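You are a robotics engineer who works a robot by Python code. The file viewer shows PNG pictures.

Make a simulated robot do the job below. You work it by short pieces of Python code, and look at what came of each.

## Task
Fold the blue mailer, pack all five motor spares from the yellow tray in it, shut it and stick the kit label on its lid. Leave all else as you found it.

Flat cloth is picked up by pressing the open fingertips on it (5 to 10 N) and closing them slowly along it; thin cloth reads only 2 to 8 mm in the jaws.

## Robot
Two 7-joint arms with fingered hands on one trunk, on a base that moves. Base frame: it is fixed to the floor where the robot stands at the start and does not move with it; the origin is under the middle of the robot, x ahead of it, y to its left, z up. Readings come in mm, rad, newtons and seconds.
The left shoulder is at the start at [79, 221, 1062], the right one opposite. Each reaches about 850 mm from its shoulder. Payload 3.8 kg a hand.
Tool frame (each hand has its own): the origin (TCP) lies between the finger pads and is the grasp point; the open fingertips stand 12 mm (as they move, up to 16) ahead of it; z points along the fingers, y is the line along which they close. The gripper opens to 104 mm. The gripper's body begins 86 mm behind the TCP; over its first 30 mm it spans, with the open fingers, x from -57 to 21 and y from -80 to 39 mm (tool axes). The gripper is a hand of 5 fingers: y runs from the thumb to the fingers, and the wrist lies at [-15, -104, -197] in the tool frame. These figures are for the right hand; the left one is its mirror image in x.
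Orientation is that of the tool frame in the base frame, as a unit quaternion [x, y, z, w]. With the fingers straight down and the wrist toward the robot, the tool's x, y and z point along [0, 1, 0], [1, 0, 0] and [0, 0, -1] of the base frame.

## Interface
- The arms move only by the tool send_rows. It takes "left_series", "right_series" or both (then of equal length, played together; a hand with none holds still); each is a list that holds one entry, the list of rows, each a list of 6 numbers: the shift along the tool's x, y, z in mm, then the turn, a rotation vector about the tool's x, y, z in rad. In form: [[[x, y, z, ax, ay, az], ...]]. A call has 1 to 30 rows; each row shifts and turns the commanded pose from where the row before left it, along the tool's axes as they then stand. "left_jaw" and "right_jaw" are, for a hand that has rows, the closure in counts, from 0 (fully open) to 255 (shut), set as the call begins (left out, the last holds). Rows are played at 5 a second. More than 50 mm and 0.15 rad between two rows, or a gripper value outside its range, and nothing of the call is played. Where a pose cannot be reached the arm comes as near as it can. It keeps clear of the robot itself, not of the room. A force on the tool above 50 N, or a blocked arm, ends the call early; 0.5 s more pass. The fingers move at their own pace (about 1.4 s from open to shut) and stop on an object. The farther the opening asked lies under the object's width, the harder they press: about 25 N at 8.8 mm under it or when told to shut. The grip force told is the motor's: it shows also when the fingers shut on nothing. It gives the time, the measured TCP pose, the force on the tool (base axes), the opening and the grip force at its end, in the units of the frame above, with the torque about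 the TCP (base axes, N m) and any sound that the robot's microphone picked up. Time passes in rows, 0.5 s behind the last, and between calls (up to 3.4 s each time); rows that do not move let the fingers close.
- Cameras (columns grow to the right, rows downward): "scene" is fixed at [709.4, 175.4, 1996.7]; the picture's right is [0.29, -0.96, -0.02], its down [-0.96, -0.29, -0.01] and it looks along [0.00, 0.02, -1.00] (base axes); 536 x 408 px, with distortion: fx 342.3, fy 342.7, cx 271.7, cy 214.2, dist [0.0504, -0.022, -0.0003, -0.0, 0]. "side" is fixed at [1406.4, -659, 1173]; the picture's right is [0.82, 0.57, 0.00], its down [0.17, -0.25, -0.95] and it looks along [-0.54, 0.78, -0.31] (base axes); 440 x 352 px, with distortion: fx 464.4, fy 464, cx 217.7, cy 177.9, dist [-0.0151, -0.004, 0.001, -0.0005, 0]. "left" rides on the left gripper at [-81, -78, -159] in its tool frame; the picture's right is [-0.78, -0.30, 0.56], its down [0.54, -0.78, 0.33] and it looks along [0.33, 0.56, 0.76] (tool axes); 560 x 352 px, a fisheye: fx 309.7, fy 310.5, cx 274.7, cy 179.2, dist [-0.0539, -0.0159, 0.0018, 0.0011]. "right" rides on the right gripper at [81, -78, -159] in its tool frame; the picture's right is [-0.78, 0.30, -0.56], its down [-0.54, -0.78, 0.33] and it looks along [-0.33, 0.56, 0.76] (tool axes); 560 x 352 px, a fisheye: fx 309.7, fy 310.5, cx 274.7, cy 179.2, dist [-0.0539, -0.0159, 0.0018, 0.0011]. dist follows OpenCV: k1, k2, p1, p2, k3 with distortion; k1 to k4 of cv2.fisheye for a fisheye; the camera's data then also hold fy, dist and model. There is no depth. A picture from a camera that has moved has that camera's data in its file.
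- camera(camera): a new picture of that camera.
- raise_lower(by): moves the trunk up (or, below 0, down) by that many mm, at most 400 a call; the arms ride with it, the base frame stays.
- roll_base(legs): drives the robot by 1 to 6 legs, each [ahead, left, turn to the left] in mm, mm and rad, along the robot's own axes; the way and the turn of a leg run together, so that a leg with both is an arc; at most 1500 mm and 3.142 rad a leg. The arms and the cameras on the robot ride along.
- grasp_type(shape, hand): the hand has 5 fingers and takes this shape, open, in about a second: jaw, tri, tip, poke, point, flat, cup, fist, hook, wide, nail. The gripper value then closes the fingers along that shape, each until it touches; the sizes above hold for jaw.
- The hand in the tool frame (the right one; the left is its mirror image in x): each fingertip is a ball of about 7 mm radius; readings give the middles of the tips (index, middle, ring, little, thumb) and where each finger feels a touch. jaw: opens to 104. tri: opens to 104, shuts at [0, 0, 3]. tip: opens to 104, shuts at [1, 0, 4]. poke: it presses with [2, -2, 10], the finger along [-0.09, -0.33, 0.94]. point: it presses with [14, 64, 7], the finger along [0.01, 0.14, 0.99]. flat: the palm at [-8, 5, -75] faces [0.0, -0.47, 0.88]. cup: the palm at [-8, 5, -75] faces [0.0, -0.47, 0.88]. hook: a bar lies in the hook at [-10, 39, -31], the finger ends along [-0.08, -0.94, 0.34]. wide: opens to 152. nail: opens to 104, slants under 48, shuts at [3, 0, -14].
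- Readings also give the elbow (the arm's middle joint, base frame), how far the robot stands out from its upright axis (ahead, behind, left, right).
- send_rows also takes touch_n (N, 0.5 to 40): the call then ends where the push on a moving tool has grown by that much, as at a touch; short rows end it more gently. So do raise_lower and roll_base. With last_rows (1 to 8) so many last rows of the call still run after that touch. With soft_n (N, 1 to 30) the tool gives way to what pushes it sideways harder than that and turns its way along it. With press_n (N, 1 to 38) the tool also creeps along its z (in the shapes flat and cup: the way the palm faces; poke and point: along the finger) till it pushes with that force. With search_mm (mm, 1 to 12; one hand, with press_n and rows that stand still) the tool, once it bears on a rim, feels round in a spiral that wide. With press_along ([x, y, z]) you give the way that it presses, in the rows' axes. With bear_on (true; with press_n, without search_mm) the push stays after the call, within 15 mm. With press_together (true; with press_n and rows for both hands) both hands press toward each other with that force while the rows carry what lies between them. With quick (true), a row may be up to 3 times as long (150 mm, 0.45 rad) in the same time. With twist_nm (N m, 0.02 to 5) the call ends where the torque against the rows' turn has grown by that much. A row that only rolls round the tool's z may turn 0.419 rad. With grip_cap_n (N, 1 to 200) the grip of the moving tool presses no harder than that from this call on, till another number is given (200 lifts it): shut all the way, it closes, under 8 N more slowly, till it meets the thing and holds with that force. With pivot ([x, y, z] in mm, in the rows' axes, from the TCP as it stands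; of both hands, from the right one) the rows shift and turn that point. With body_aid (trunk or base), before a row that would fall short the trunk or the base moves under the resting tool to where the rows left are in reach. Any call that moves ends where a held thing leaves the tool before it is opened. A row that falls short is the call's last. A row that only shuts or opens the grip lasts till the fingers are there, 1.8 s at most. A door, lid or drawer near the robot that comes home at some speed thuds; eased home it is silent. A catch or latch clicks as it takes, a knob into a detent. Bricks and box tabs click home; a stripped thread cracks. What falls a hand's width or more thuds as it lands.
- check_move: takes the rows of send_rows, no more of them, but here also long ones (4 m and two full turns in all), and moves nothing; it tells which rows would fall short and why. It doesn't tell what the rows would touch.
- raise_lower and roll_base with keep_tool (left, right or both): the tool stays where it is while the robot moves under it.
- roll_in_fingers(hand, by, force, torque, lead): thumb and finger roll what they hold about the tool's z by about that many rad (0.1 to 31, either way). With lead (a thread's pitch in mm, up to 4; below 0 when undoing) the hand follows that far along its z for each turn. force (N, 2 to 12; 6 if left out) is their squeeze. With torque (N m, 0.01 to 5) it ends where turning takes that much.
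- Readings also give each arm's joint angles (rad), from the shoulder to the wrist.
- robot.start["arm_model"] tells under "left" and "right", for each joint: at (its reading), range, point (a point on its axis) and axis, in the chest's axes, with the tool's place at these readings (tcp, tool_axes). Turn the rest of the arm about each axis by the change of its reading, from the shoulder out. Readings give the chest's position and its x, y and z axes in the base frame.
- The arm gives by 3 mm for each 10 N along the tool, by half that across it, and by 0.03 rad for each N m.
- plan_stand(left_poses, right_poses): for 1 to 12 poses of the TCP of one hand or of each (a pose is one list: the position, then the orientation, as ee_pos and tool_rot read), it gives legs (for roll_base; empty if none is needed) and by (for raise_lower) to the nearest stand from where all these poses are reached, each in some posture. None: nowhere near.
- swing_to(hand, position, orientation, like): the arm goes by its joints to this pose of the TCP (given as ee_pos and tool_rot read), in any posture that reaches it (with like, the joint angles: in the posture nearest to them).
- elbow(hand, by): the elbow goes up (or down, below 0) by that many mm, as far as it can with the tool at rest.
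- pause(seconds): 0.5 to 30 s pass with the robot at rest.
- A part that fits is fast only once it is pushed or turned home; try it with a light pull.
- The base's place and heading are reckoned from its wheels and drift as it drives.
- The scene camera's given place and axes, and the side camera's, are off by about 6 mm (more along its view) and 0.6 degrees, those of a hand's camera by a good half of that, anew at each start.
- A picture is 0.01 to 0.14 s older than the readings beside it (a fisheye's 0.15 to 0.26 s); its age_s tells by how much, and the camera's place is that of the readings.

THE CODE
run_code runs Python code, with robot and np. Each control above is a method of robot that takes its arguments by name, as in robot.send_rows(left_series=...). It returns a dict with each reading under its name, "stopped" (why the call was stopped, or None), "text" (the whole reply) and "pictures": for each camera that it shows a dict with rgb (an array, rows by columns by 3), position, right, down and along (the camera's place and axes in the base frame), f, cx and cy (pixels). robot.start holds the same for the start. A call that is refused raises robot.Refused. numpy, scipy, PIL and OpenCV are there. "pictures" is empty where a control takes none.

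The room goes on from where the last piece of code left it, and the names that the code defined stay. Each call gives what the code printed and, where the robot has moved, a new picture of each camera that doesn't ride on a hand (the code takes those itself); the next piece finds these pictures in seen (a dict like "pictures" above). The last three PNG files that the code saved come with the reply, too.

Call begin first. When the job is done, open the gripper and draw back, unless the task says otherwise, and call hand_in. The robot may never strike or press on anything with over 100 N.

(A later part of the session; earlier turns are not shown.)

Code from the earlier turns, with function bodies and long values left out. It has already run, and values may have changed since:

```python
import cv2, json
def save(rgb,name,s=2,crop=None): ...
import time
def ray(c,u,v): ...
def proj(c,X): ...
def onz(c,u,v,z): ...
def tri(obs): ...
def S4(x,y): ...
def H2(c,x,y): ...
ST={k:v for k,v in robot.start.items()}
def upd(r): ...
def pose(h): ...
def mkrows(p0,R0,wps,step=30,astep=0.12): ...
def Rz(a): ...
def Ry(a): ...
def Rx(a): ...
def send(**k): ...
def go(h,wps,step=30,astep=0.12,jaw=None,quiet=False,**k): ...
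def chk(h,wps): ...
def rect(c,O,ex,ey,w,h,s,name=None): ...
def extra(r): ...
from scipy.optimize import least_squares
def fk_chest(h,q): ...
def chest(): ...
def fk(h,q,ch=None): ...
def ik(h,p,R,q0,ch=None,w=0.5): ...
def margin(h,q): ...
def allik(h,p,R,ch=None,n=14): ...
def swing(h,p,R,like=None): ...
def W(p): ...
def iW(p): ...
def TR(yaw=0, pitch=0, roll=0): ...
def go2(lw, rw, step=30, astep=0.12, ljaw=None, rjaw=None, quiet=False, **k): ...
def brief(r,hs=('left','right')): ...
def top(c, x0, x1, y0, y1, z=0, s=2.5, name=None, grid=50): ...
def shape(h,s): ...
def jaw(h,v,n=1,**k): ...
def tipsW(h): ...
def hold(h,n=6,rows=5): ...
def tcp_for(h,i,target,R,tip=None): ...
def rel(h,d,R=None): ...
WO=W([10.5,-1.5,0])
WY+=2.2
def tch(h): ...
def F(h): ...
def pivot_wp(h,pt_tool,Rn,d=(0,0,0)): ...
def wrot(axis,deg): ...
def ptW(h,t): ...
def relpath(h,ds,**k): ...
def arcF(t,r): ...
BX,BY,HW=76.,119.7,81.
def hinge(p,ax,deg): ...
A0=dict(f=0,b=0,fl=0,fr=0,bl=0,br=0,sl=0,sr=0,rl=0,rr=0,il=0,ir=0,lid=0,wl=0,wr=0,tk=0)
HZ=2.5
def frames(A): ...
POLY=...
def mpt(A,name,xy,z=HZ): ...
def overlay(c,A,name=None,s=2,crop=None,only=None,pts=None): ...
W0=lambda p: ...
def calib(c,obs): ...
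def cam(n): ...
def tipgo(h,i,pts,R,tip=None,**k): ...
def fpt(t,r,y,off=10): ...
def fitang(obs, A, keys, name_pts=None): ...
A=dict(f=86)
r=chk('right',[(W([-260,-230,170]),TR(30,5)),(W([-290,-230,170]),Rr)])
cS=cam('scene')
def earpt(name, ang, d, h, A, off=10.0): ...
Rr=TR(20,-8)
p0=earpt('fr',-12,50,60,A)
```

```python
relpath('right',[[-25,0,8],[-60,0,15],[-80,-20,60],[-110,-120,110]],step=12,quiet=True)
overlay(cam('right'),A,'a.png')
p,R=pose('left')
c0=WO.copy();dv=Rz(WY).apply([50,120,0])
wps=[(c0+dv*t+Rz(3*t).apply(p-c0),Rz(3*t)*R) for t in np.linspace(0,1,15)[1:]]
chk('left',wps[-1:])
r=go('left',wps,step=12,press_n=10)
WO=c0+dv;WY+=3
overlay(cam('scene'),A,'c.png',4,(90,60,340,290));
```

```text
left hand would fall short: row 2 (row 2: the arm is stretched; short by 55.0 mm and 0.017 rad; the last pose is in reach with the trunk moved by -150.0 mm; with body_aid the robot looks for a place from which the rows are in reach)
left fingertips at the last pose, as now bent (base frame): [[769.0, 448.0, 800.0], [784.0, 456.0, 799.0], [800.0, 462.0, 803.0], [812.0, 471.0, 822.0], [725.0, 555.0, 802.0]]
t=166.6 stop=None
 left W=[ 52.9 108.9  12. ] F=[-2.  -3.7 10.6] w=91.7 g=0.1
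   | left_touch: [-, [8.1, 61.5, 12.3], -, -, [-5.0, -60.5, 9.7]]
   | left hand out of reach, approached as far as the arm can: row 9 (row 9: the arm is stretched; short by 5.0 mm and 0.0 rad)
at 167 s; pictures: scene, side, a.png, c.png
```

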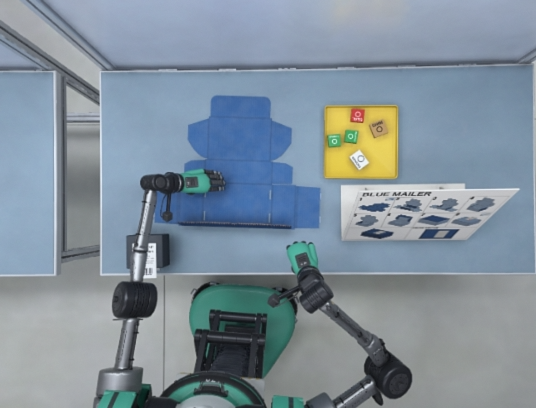

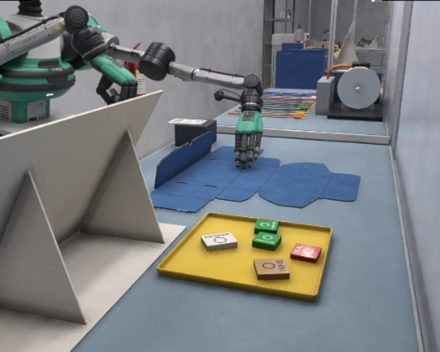

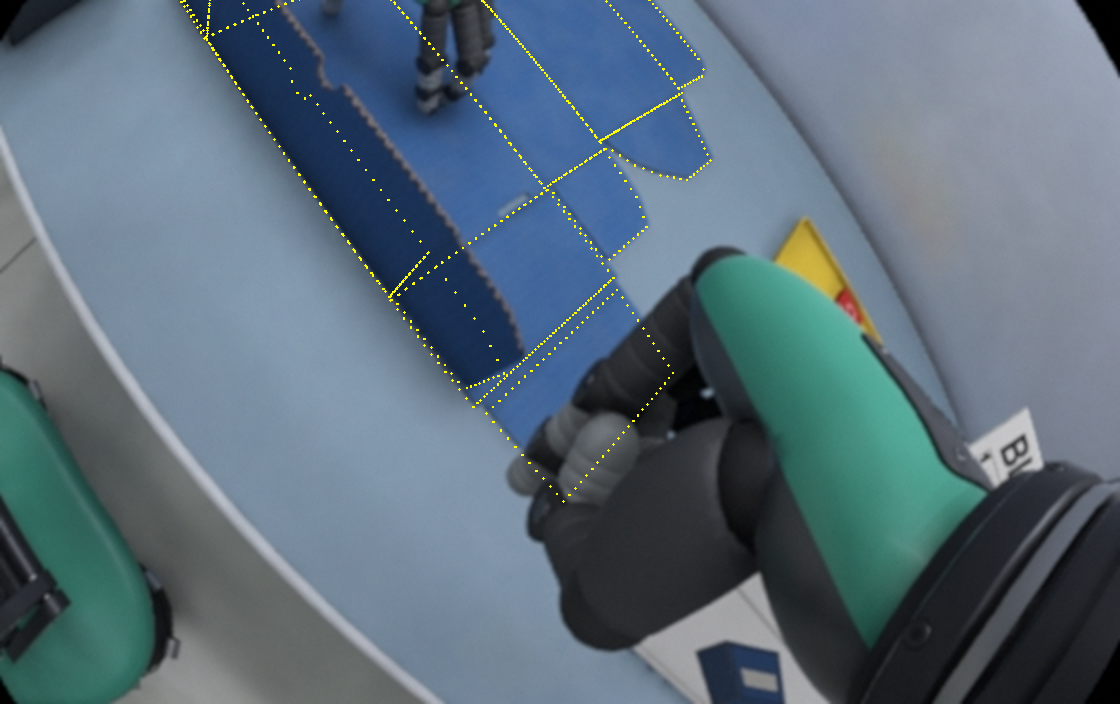

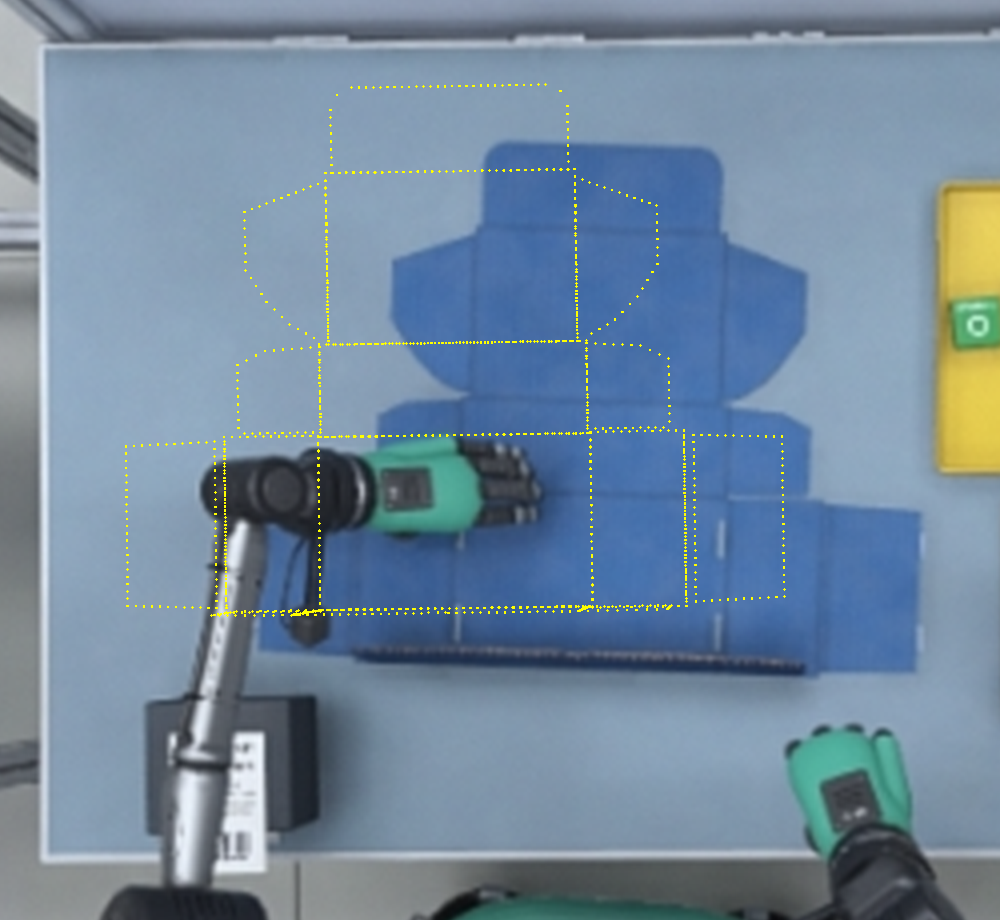

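```python
WO=c0;WY-=3
relpath('left',[[-5,0,40],[-10,0,120]],quiet=True)
go2([(W([-130,150,170]),TR(-30))],[(W([-170,-170,170]),TR(30))],quiet=True)
r=upd(robot.roll_base(legs=[[128,78,0.089]]));brief(r);print(ST['robot x, y, heading'],ST['stands out'])
A=dict(f=97)
cL=cam('left');cR=cam('right')
overlay(cL,A,'a.png');overlay(cR,A,'b.png');
```

```text
t=175.2 stop=None
 left W=[-15.  274.8 167.4] F=[-0.   0.2 -0.4] w=102.3 g=0.0
 right W=[-25.4 -49.4 169.7] F=[ 1.4 -0.1 -0.1] w=0.0 g=0.1
[218.4, 307.4, 0.304] [567.0, 358.0, 520.0, 557.0]
at 175 s; pictures: scene, side, a.png, b.png
```

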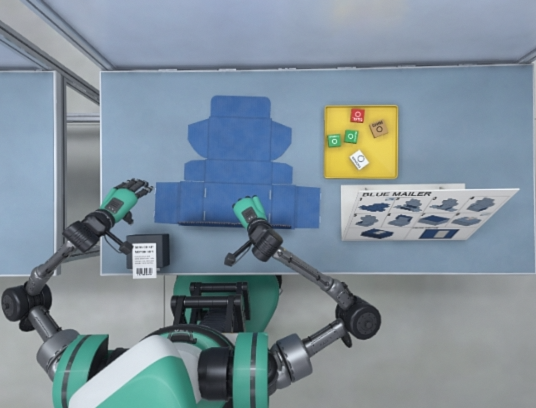

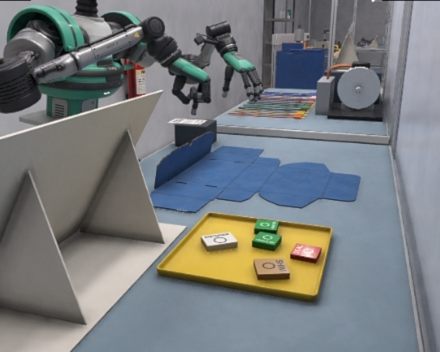

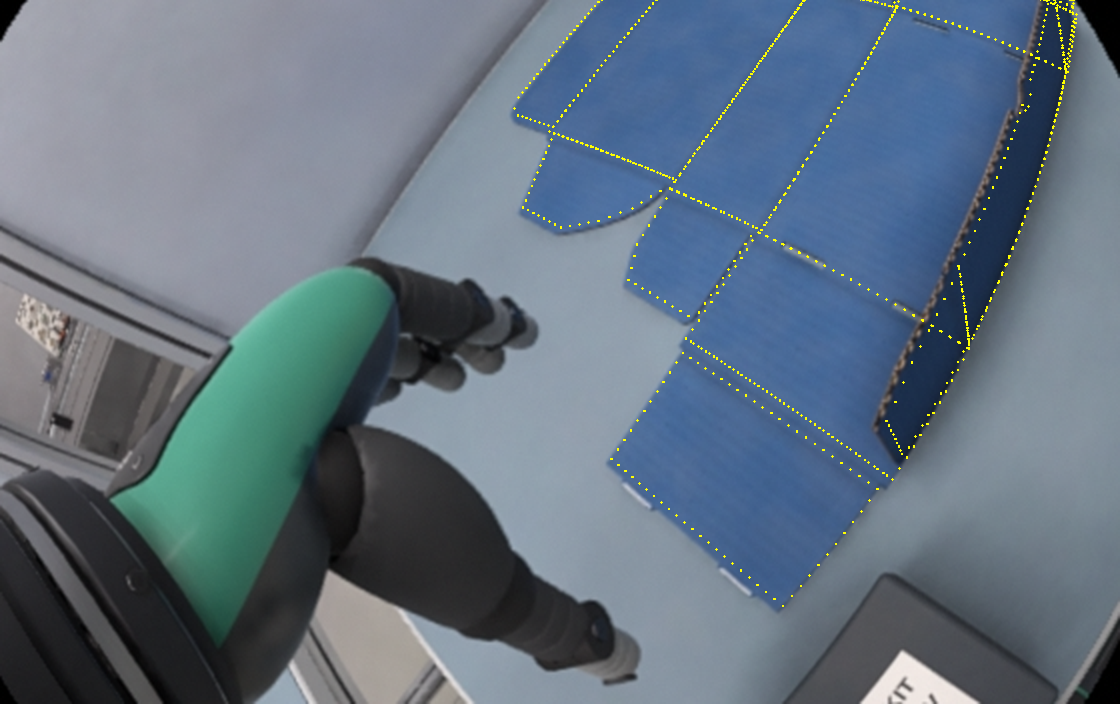

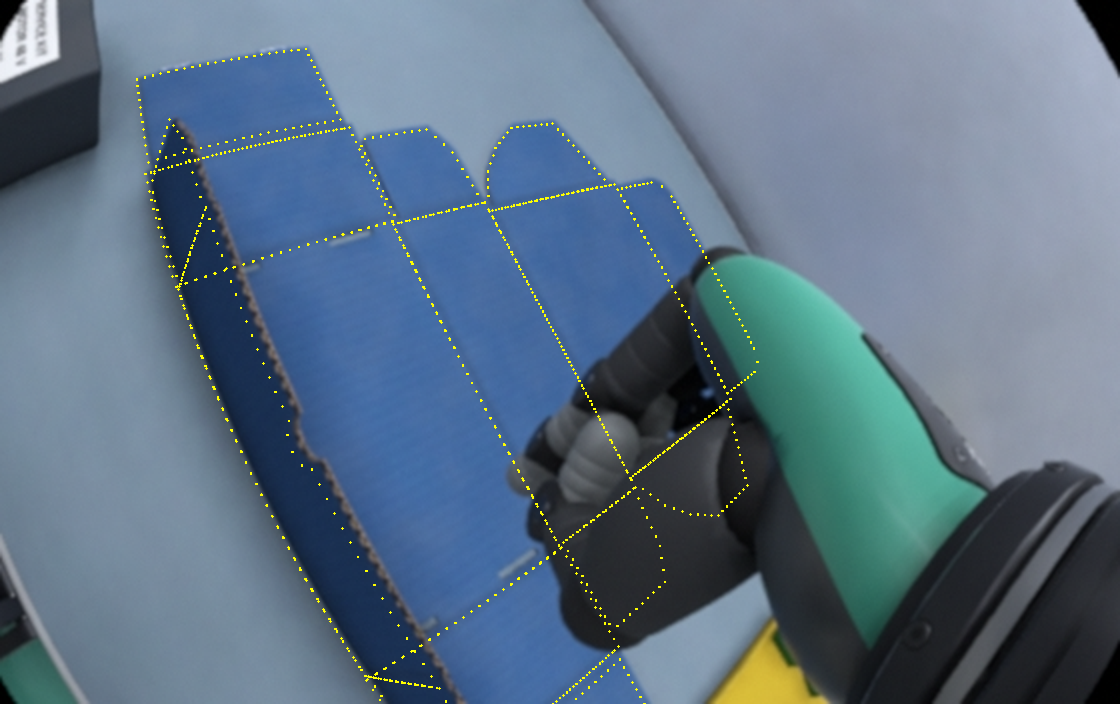

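```python
A=dict(f=102)
shape('right','jaw');jaw('right',140,3);print(ST['right_fingertips'],ST['right_width'])
Rr=TR(0,-12)
g=mpt(A,'f',(-BX-58,3),1)
up=mpt(A,'f',(-BX-130,3),1)
r=chk('right',[(W(up),Rr),(W(g),Rr)])
if 'every row' in r['text']:
    go('right',[(W(up),Rr)],quiet=True);go('right',[(W(g),Rr)],step=10,touch_n=4)
    r=jaw('right',255,4,grip_cap_n=22);brief(r,('right',));print(ST['right_fingertips'],ST['right_joint angles'])
overlay(cam('right'),A,'b.png');
```

```text
[[6.2, 29.8, 3.5], [-10.7, 30.1, 3.6], [-27.2, 31.1, 0.3], [-42.0, 32.7, -12.3], [-0.2, -31.1, 3.0]] 47.4
every row is in reach
right fingertips at the last pose, as now bent (base frame): [[680.0, 330.0, 850.0], [684.0, 313.0, 851.0], [689.0, 298.0, 854.0], [697.0, 285.0, 865.0], [623.0, 309.0, 864.0]]
t=182.9 stop=None
 right W=[-66.6   1.3  58.7] F=[-0.  -0.6  0.1] w=47.5 g=0.2
t=185.9 stop=None
 right W=[-66.5   1.4  58.9] F=[-0.4 -0.7  0.1] w=0.3 g=21.6
   | left_mean force: [-0.04, 0.14, -0.02]
   | right_mean force: [-0.01, 0.02, -0.13]
   | right_touch: [[9.8, -0.7, 4.3], [-11.0, -1.6, 3.3], [-27.1, -1.0, 1.4], [-42.0, -3.5, -11.6], [2.2, -3.9, 2.6]]
[[9.3, 3.6, 2.3], [-11.5, 4.0, 3.1], [-27.9, 4.4, 0.1], [-42.9, 3.2, -11.4], [2.3, -9.1, 2.2]] [0.976, 0.848, -0.993, 2.255, 0.766, -1.688, 1.183]
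at 186 s; pictures: scene, side, b.png
```

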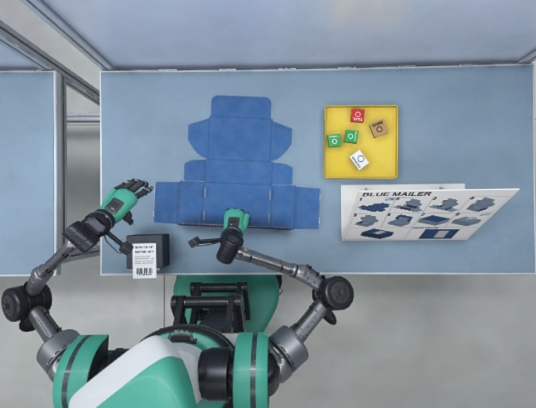

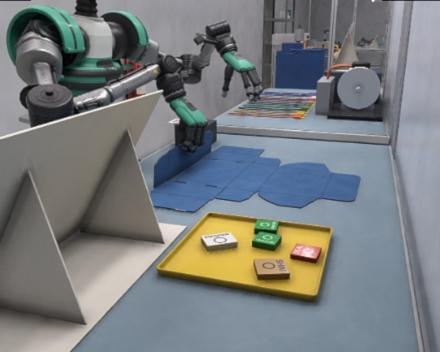

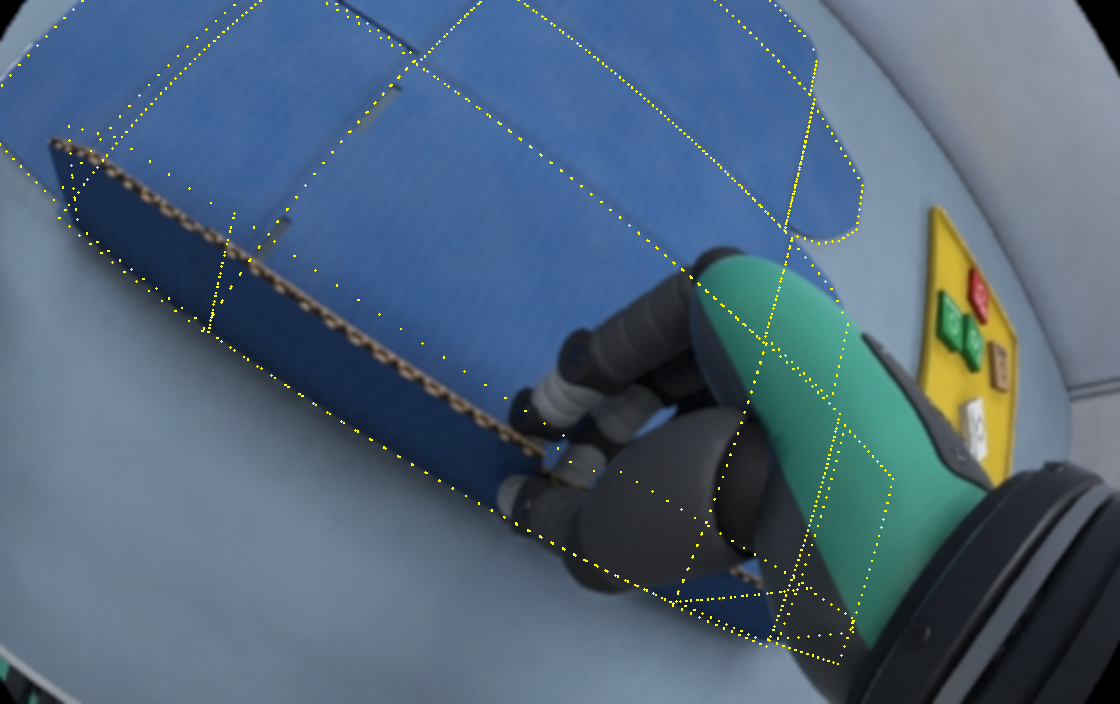

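```python
go('left',[(W([20,440,170]),TR(-45))],quiet=True)
shape('left','flat');jaw('left',0,3);print(ST['left_fingertips'])
def carry(h,d,yaw=0,lift=2,n=14):
    global WO,WY
    p,R=pose(h);c0=WO.copy();dv=Rz(WY).apply(np.array(d,float))
    wps=[(p+[0,0,lift],R)]+[(c0+dv*t+Rz(yaw*t).apply(p-c0)+[0,0,lift],Rz(yaw*t)*R) for t in np.linspace(0,1,n+1)[1:]]
    wps.append((wps[-1][0]-[0,0,lift],wps[-1][1]))
    r=go(h,wps,step=15);WO=c0+dv;WY+=yaw;return r
carry('right',[35,115,0],3.1)
A=dict(f=98)
overlay(cam('scene'),A,'c.png',4,(90,60,340,290));overlay(cam('left'),A,'a.png');overlay(cam('right'),A,'b.png');
```

```text
[[-11.1, 95.7, -24.9], [10.5, 106.4, -20.0], [33.4, 96.9, -24.0], [54.4, 74.0, -33.6], [-40.6, 57.2, -47.3]]
t=193.3 stop=None
 right W=[-32.  111.2  59.2] F=[-0.1 -0.9 -0.4] w=0.1 g=21.3
   | right_touch: [[7.9, 1.5, 5.4], [-10.3, -1.7, 2.7], [-25.1, -5.6, -0.5], -, [1.0, -2.5, 2.1]]
at 193 s; pictures: scene, side, c.png, a.png, b.png
```

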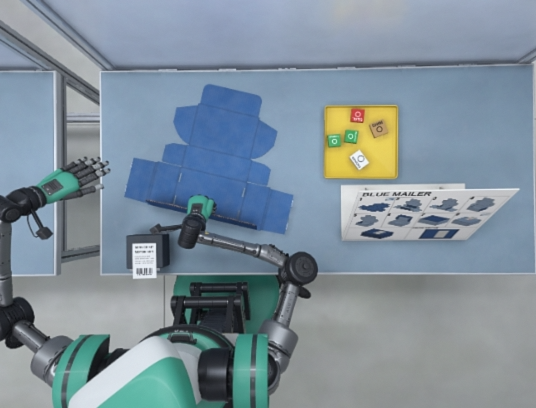

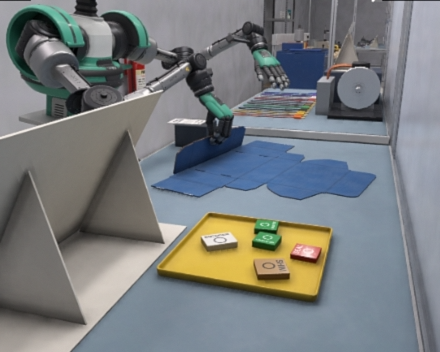

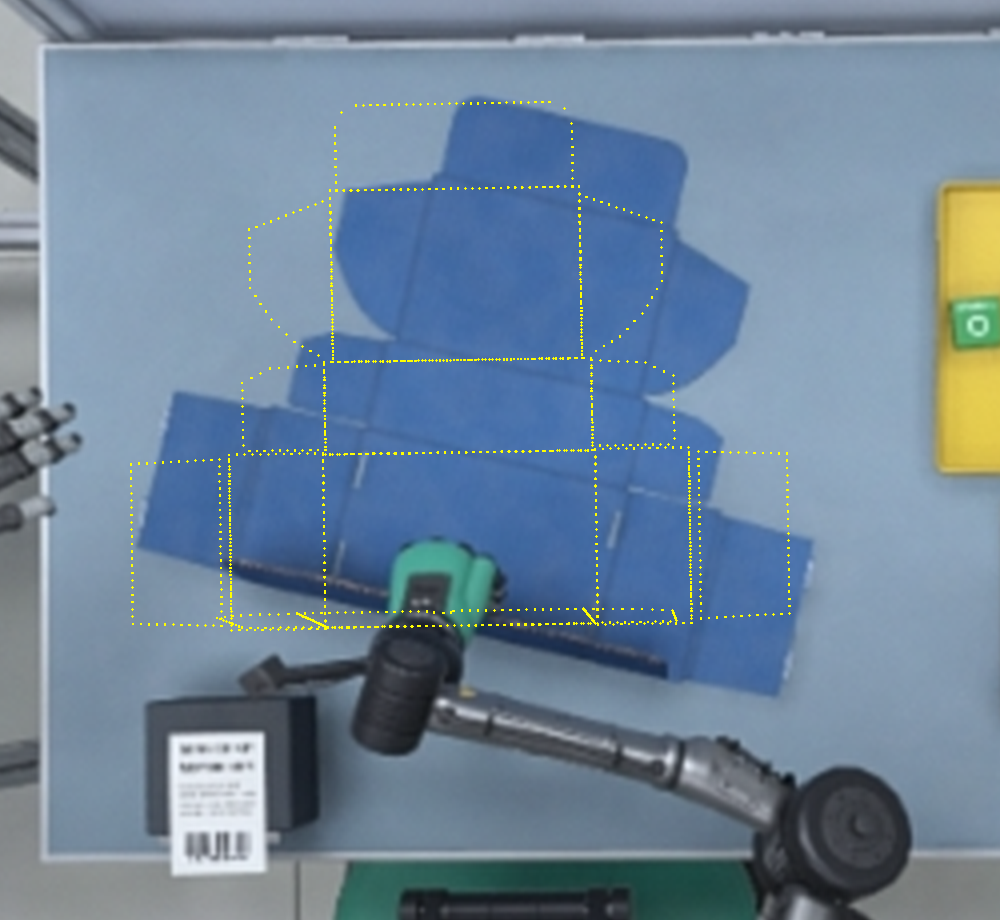

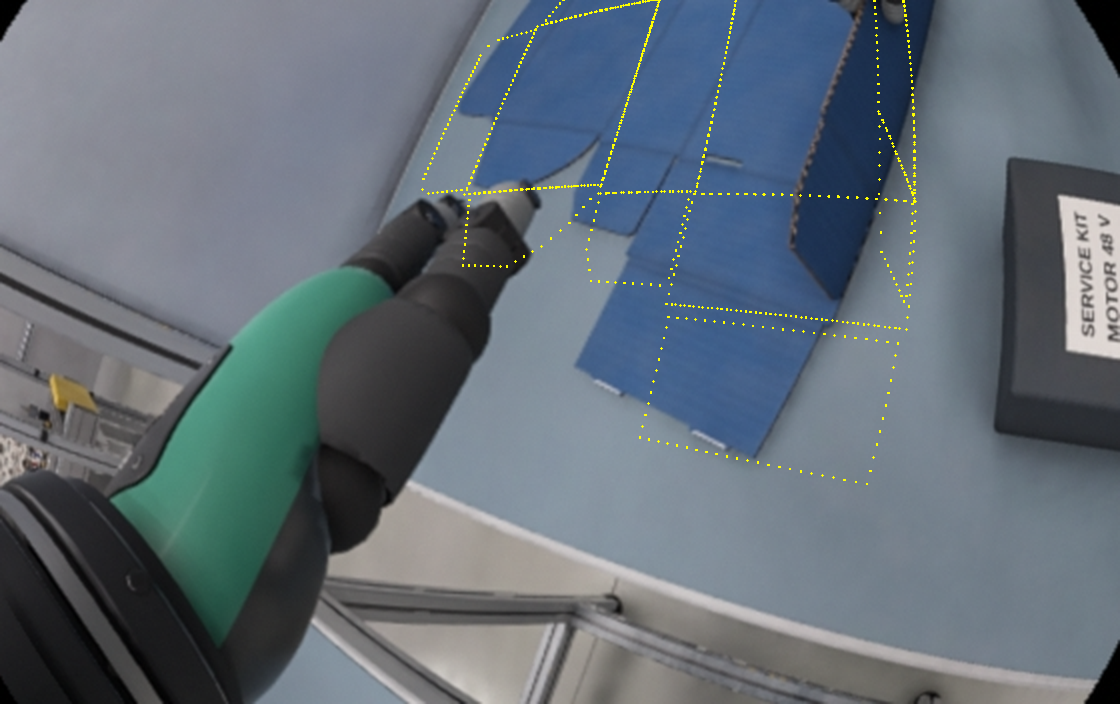

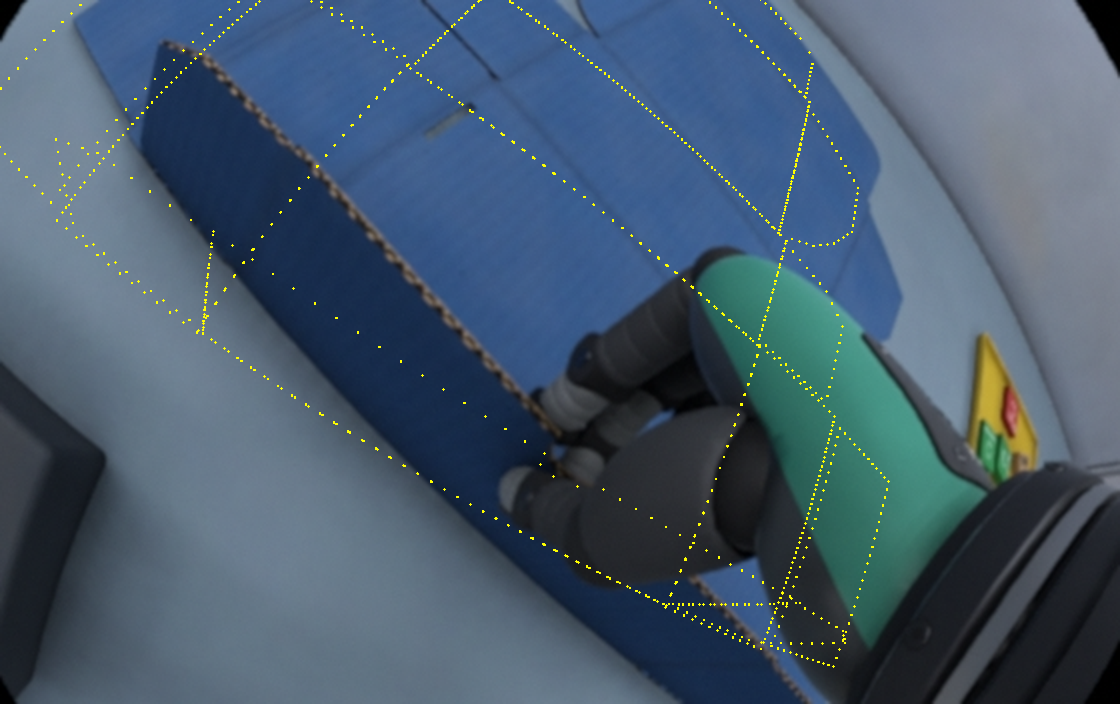

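```python
from scipy.optimize import minimize
def masks(c):
    im=cv2.GaussianBlur(np.asarray(c['rgb']).astype(np.float32),(0,0),0.6);R_,G_,B_=im[...,0],im[...,1],im[...,2]
    b=(B_-R_)/(B_+R_+5);gr=(G_-B_)/(G_+B_+5)
    m=np.clip((b-0.21)/0.12,0,1)*(gr<-0.05)
    card=(b>0.27)&(gr<-0.08);table=(b>0.04)&(b<=0.3)&(B_>95)&(gr<0.0)
    return m,(card|table).astype(np.float32)
DENSE={}
def densify():
    for k,pl in POLY.items():
        o=[]
        for a,b in zip(pl,pl[1:]+pl[:1]):
            n=max(1,int(np.hypot(a[0]-b[0],a[1]-b[1])/25))
            o+=[(a[0]+(b[0]-a[0])*t/n,a[1]+(b[1]-a[1])*t/n,1.5,1) for t in range(n)]
        DENSE[k]=np.array(o)
densify()
def render(c,A,o,yaw,ss=2):
    h,w=c['rgb'].shape[:2];im=np.zeros((h*ss,w*ss),np.uint8);T=frames(A);Rm=Rz(yaw).as_matrix()
    for k in POLY:
        X=(DENSE[k]@T[k].T)[:,:3]@Rm.T+o
        q=((proj(c,X)+.5)*ss-.5)*16
        cv2.fillPoly(im,[np.clip(q,-1e5,1e5).round().astype(np.int32)],255,cv2.LINE_8,4)
    return cv2.GaussianBlur(cv2.resize(im,(w,h),interpolation=cv2.INTER_AREA).astype(np.float32)/255,(0,0),0.9)
def fit(cs,A,keys=(),pos=True,setw=True,d0=(0,0,0)):
    global WO,WY
    M=[masks(c) for c in cs];keys=list(keys);A={**A0,**A}
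    wt=[(np.linalg.norm(c['position']-WO)/c['f'])**0.7 for c in cs]
    def un(x):
        B={**A,**{k:A[k]+v for k,v in zip(keys,x[3 if pos else 0:])}}
        return (B,W([x[0],x[1],0]),WY+x[2]/3) if pos else (B,WO,WY)
    def f(x):
        B,o,y=un(x);return sum(w_*float((((render(c,B,o,y)-m)**2)*v).sum()) for c,(m,v),w_ in zip(cs,M,wt))
    n=len(keys)+(3 if pos else 0);x=np.zeros(n)
    if pos:x[:3]=[d0[0],d0[1],3*d0[2]]
    for st in(8,2.5):
        s=minimize(f,x,method='Nelder-Mead',options=dict(initial_simplex=np.vstack([x,x+st*np.eye(n)]),xatol=.15,fatol=.3,maxfev=120*n));x=s.x
    B,o,y=un(x);print('fit',(x[:3]/[1,1,3]).round(1) if pos else '',{k:round(B[k],1) for k in keys},round(s.fun))
    if setw:WO,WY=o,y
    return B
p,R=pose('right')
go('right',[(p,Rz(26)*R),(p,Rz(14)*R)],astep=0.05)
t=time.time();cS=cam('scene');A=fit([cS],A,['f']);print(time.time()-t,WO,WY)
overlay(cS,A,'c.png',4,(90,60,340,290));overlay(cam('right'),A,'b.png');
```

```text
t=196.7 stop=None
 right W=[-65.9   1.1  58.4] F=[ 1.   0.4 -0.1] w=0.1 g=22.2
   | right_touch: [[5.4, 1.1, 4.1], [-10.6, -0.4, 3.1], [-27.6, -3.5, 0.4], -, [-0.2, -3.1, 2.0]]
fit [-2.9  8.5  7.5] {'f': np.float64(99.4)} 1120
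4.123738765716553 [717.88 456.57 801.  ] 24.769007188371212
at 197 s; pictures: scene, side, c.png, b.png
```

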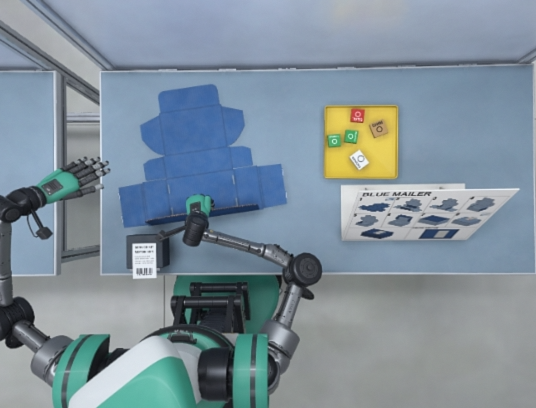

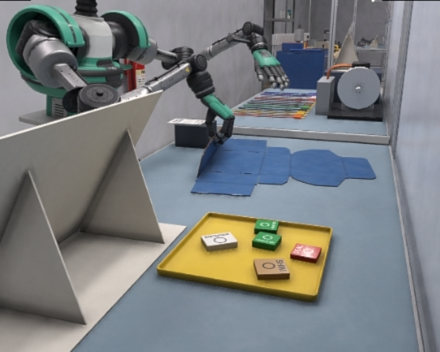

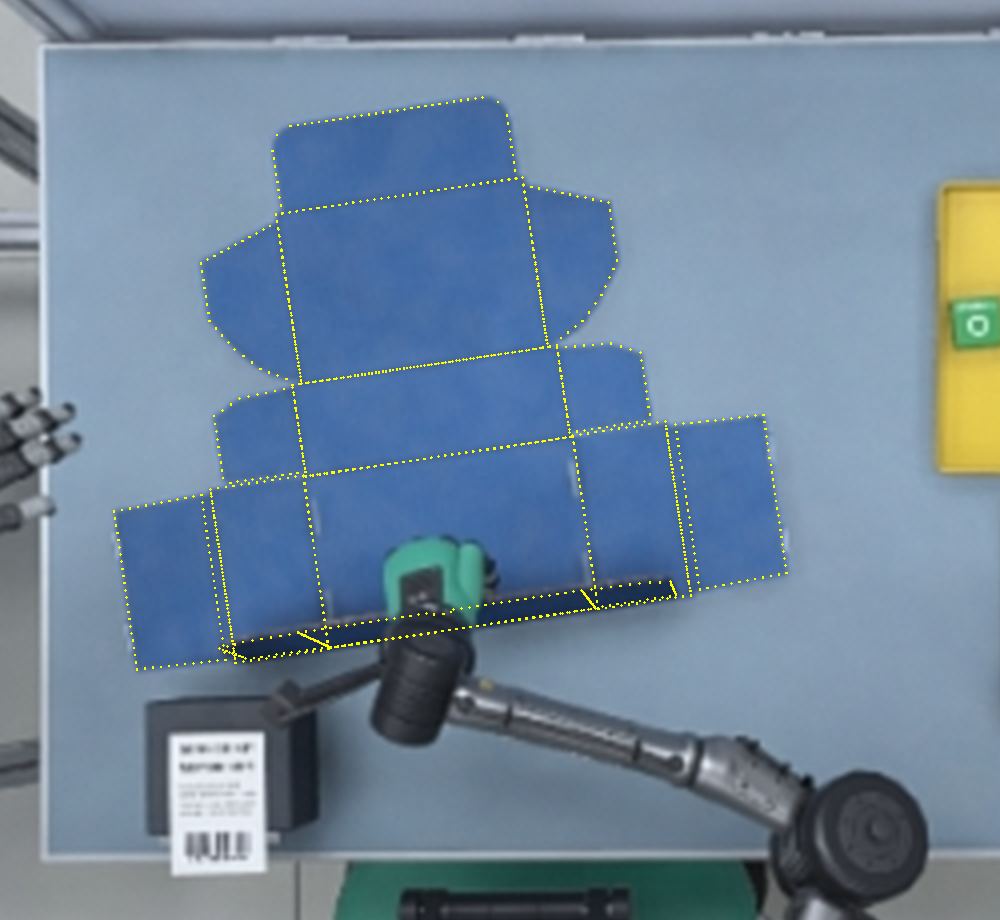

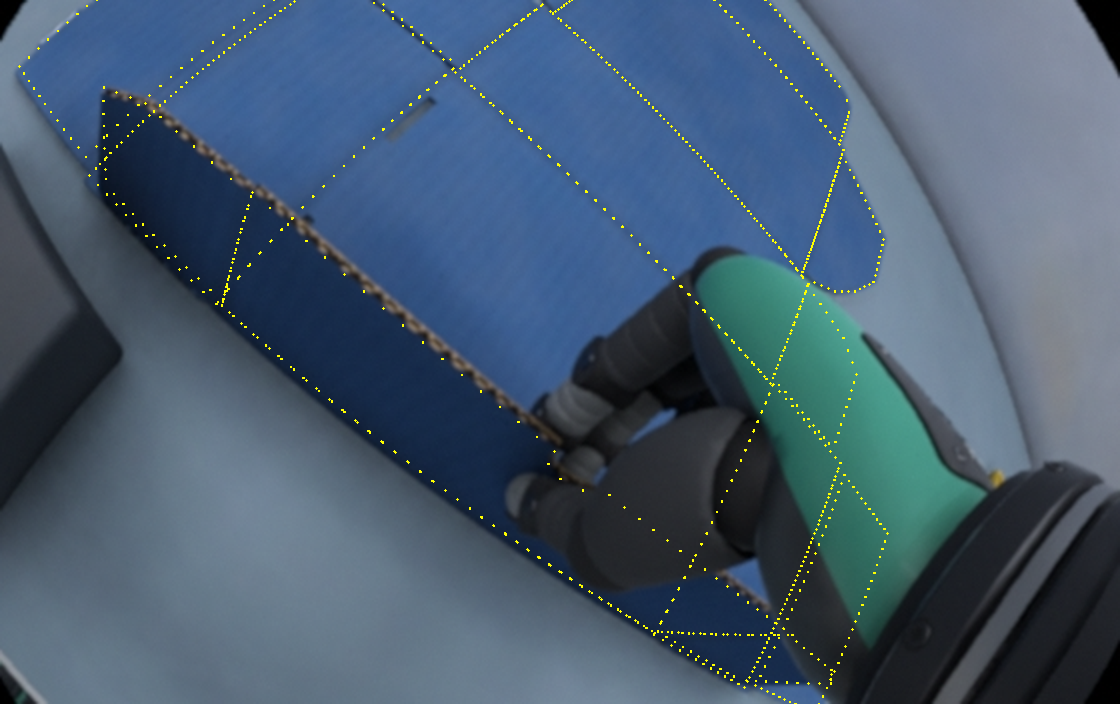

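```python
p,R=pose('right')
go('right',[(p,Rz(-14)*R)],astep=0.04,quiet=True)
cS=cam('scene');A=fit([cS],A,['f'],d0=(0,0,-3));print(WO,WY)
print(ST['right_fingertips'])
```

```text
fit [ -1.7 -13.3 -12. ] {'f': np.float64(119.6)} 1177
[721.89 443.75 801.  ] 12.76578912490494
[[4.8, 4.6, 3.2], [-10.3, 4.1, 2.9], [-27.3, 2.0, 0.3], [-41.6, 1.0, -11.4], [-1.6, -8.0, 1.8]]
at 198 s; pictures: scene, side
```

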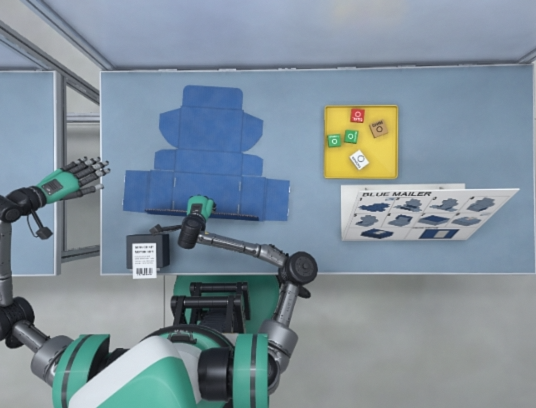

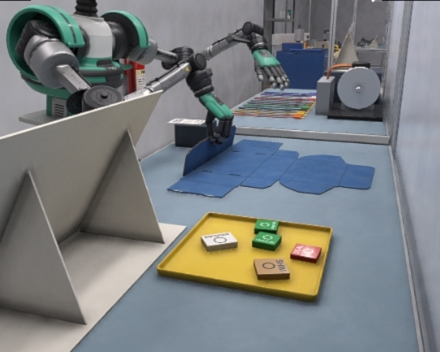

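```python
p,R=pose('right');A['f']=99
go('right',[(p,Rz(6)*R)],astep=0.04,quiet=True)
cS=cam('scene');A=fit([cS],A,[],d0=(0,4,4));print(WO,WY)
def orbit(h,pt,axis,deg,n=8,d=(0,0,0)):
    p,R=pose(h);c=W(pt);dv=Rz(WY).apply(np.array(d,float))
    return [(c+wrot(axis,deg*t).apply(p-c)+dv*t,wrot(axis,deg*t)*R) for t in np.linspace(0,1,n+1)[1:]]
r=send(right_series=[[[0]*6]*4],press_n=7);brief(r,('right',))
go('right',orbit('right',[-78,0,0],[0,1,0],-35))
overlay(cam('side'),A,'c.png',5,(120,90,400,220));overlay(cam('left'),A,'a.png');
```

```text
fit [-0.2  2.2  1.3] {} 1141
[721.21 445.82 801.  ] 14.084391698520099
t=200.6 stop=None
 right W=[-64.5   1.3  58.2] F=[ 1.2 -2.3  7.2] w=0.1 g=21.8
   | left_mean force: [0.04, 0.19, -0.04]
   | right_mean force: [1.0, -0.24, 5.09]
   | right_touch: [[6.9, 0.5, 4.5], [-8.8, -1.7, 3.4], [-26.1, -5.0, -0.6], -, [-1.5, -4.5, 1.8]]
t=202.7 stop=None
 right W=[-101.8    0.3   54.4] F=[-0.  -0.5  4.6] w=0.1 g=22.8
   | right_touch: [[6.7, 0.8, 3.9], [-9.6, -1.6, 4.0], [-26.7, -5.0, -0.6], -, [-0.2, -3.9, 1.9]]
at 203 s; pictures: scene, side, c.png, a.png
```

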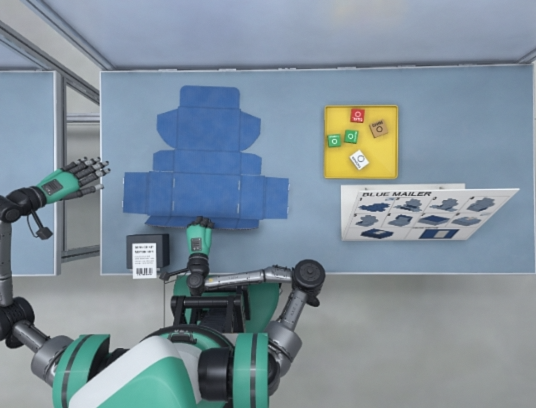

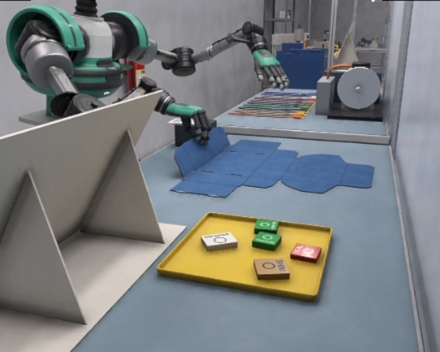

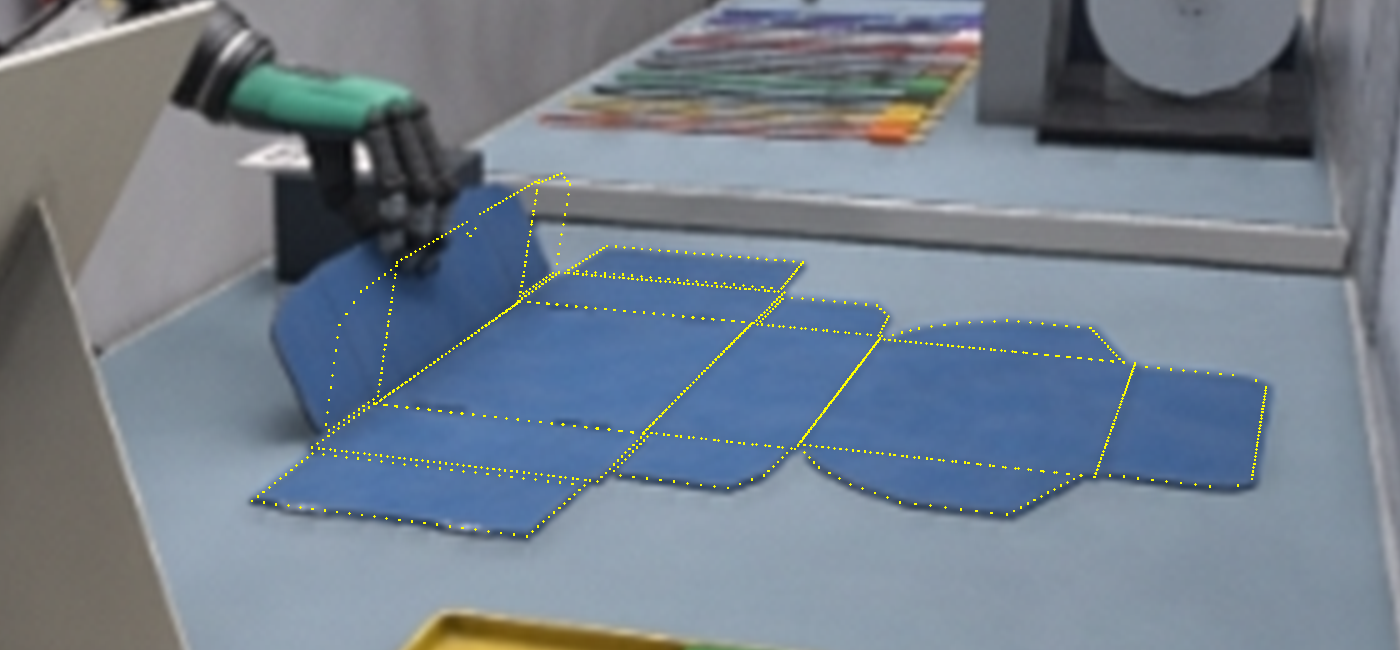

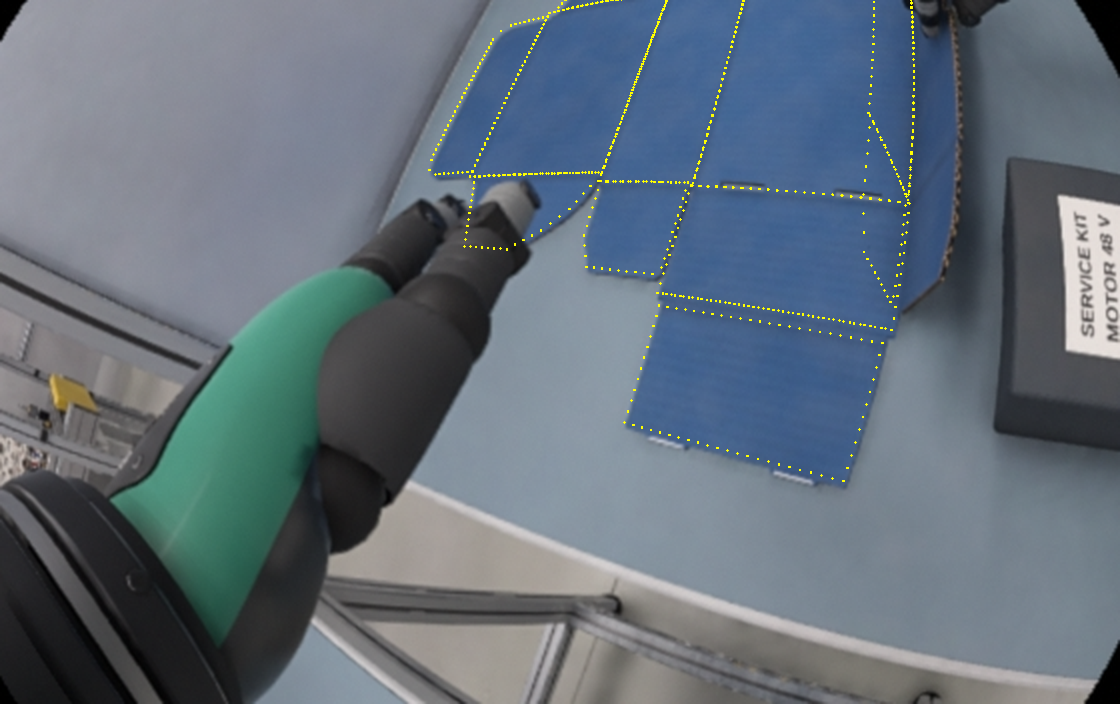

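```python
go('right',orbit('right',[-78,0,0],[0,1,0],25,d=(0,0,1.5)),quiet=True)
pg,Rg=pose('right');print(iW(pg))
go('right',orbit('right',[-78,0,0],[0,1,0],20,n=14,d=(20,0,140)),step=15)
save(cam('side')['rgb'],'c.png',5,(120,60,400,220));save(cam('left')['rgb'],'a.png');
```

```text
[-76.41   2.45  58.5 ]
t=208.3 stop=None
 right W=[-34.    1.6 193.9] F=[ 0.3  0.4 -0.2] w=0.1 g=21.9
   | right_touch: [[6.3, 0.2, 4.4], [-9.6, -2.0, 2.8], [-26.3, -5.1, -0.4], -, [-1.2, -4.8, 1.7]]
at 208 s; pictures: scene, side, c.png, a.png
```

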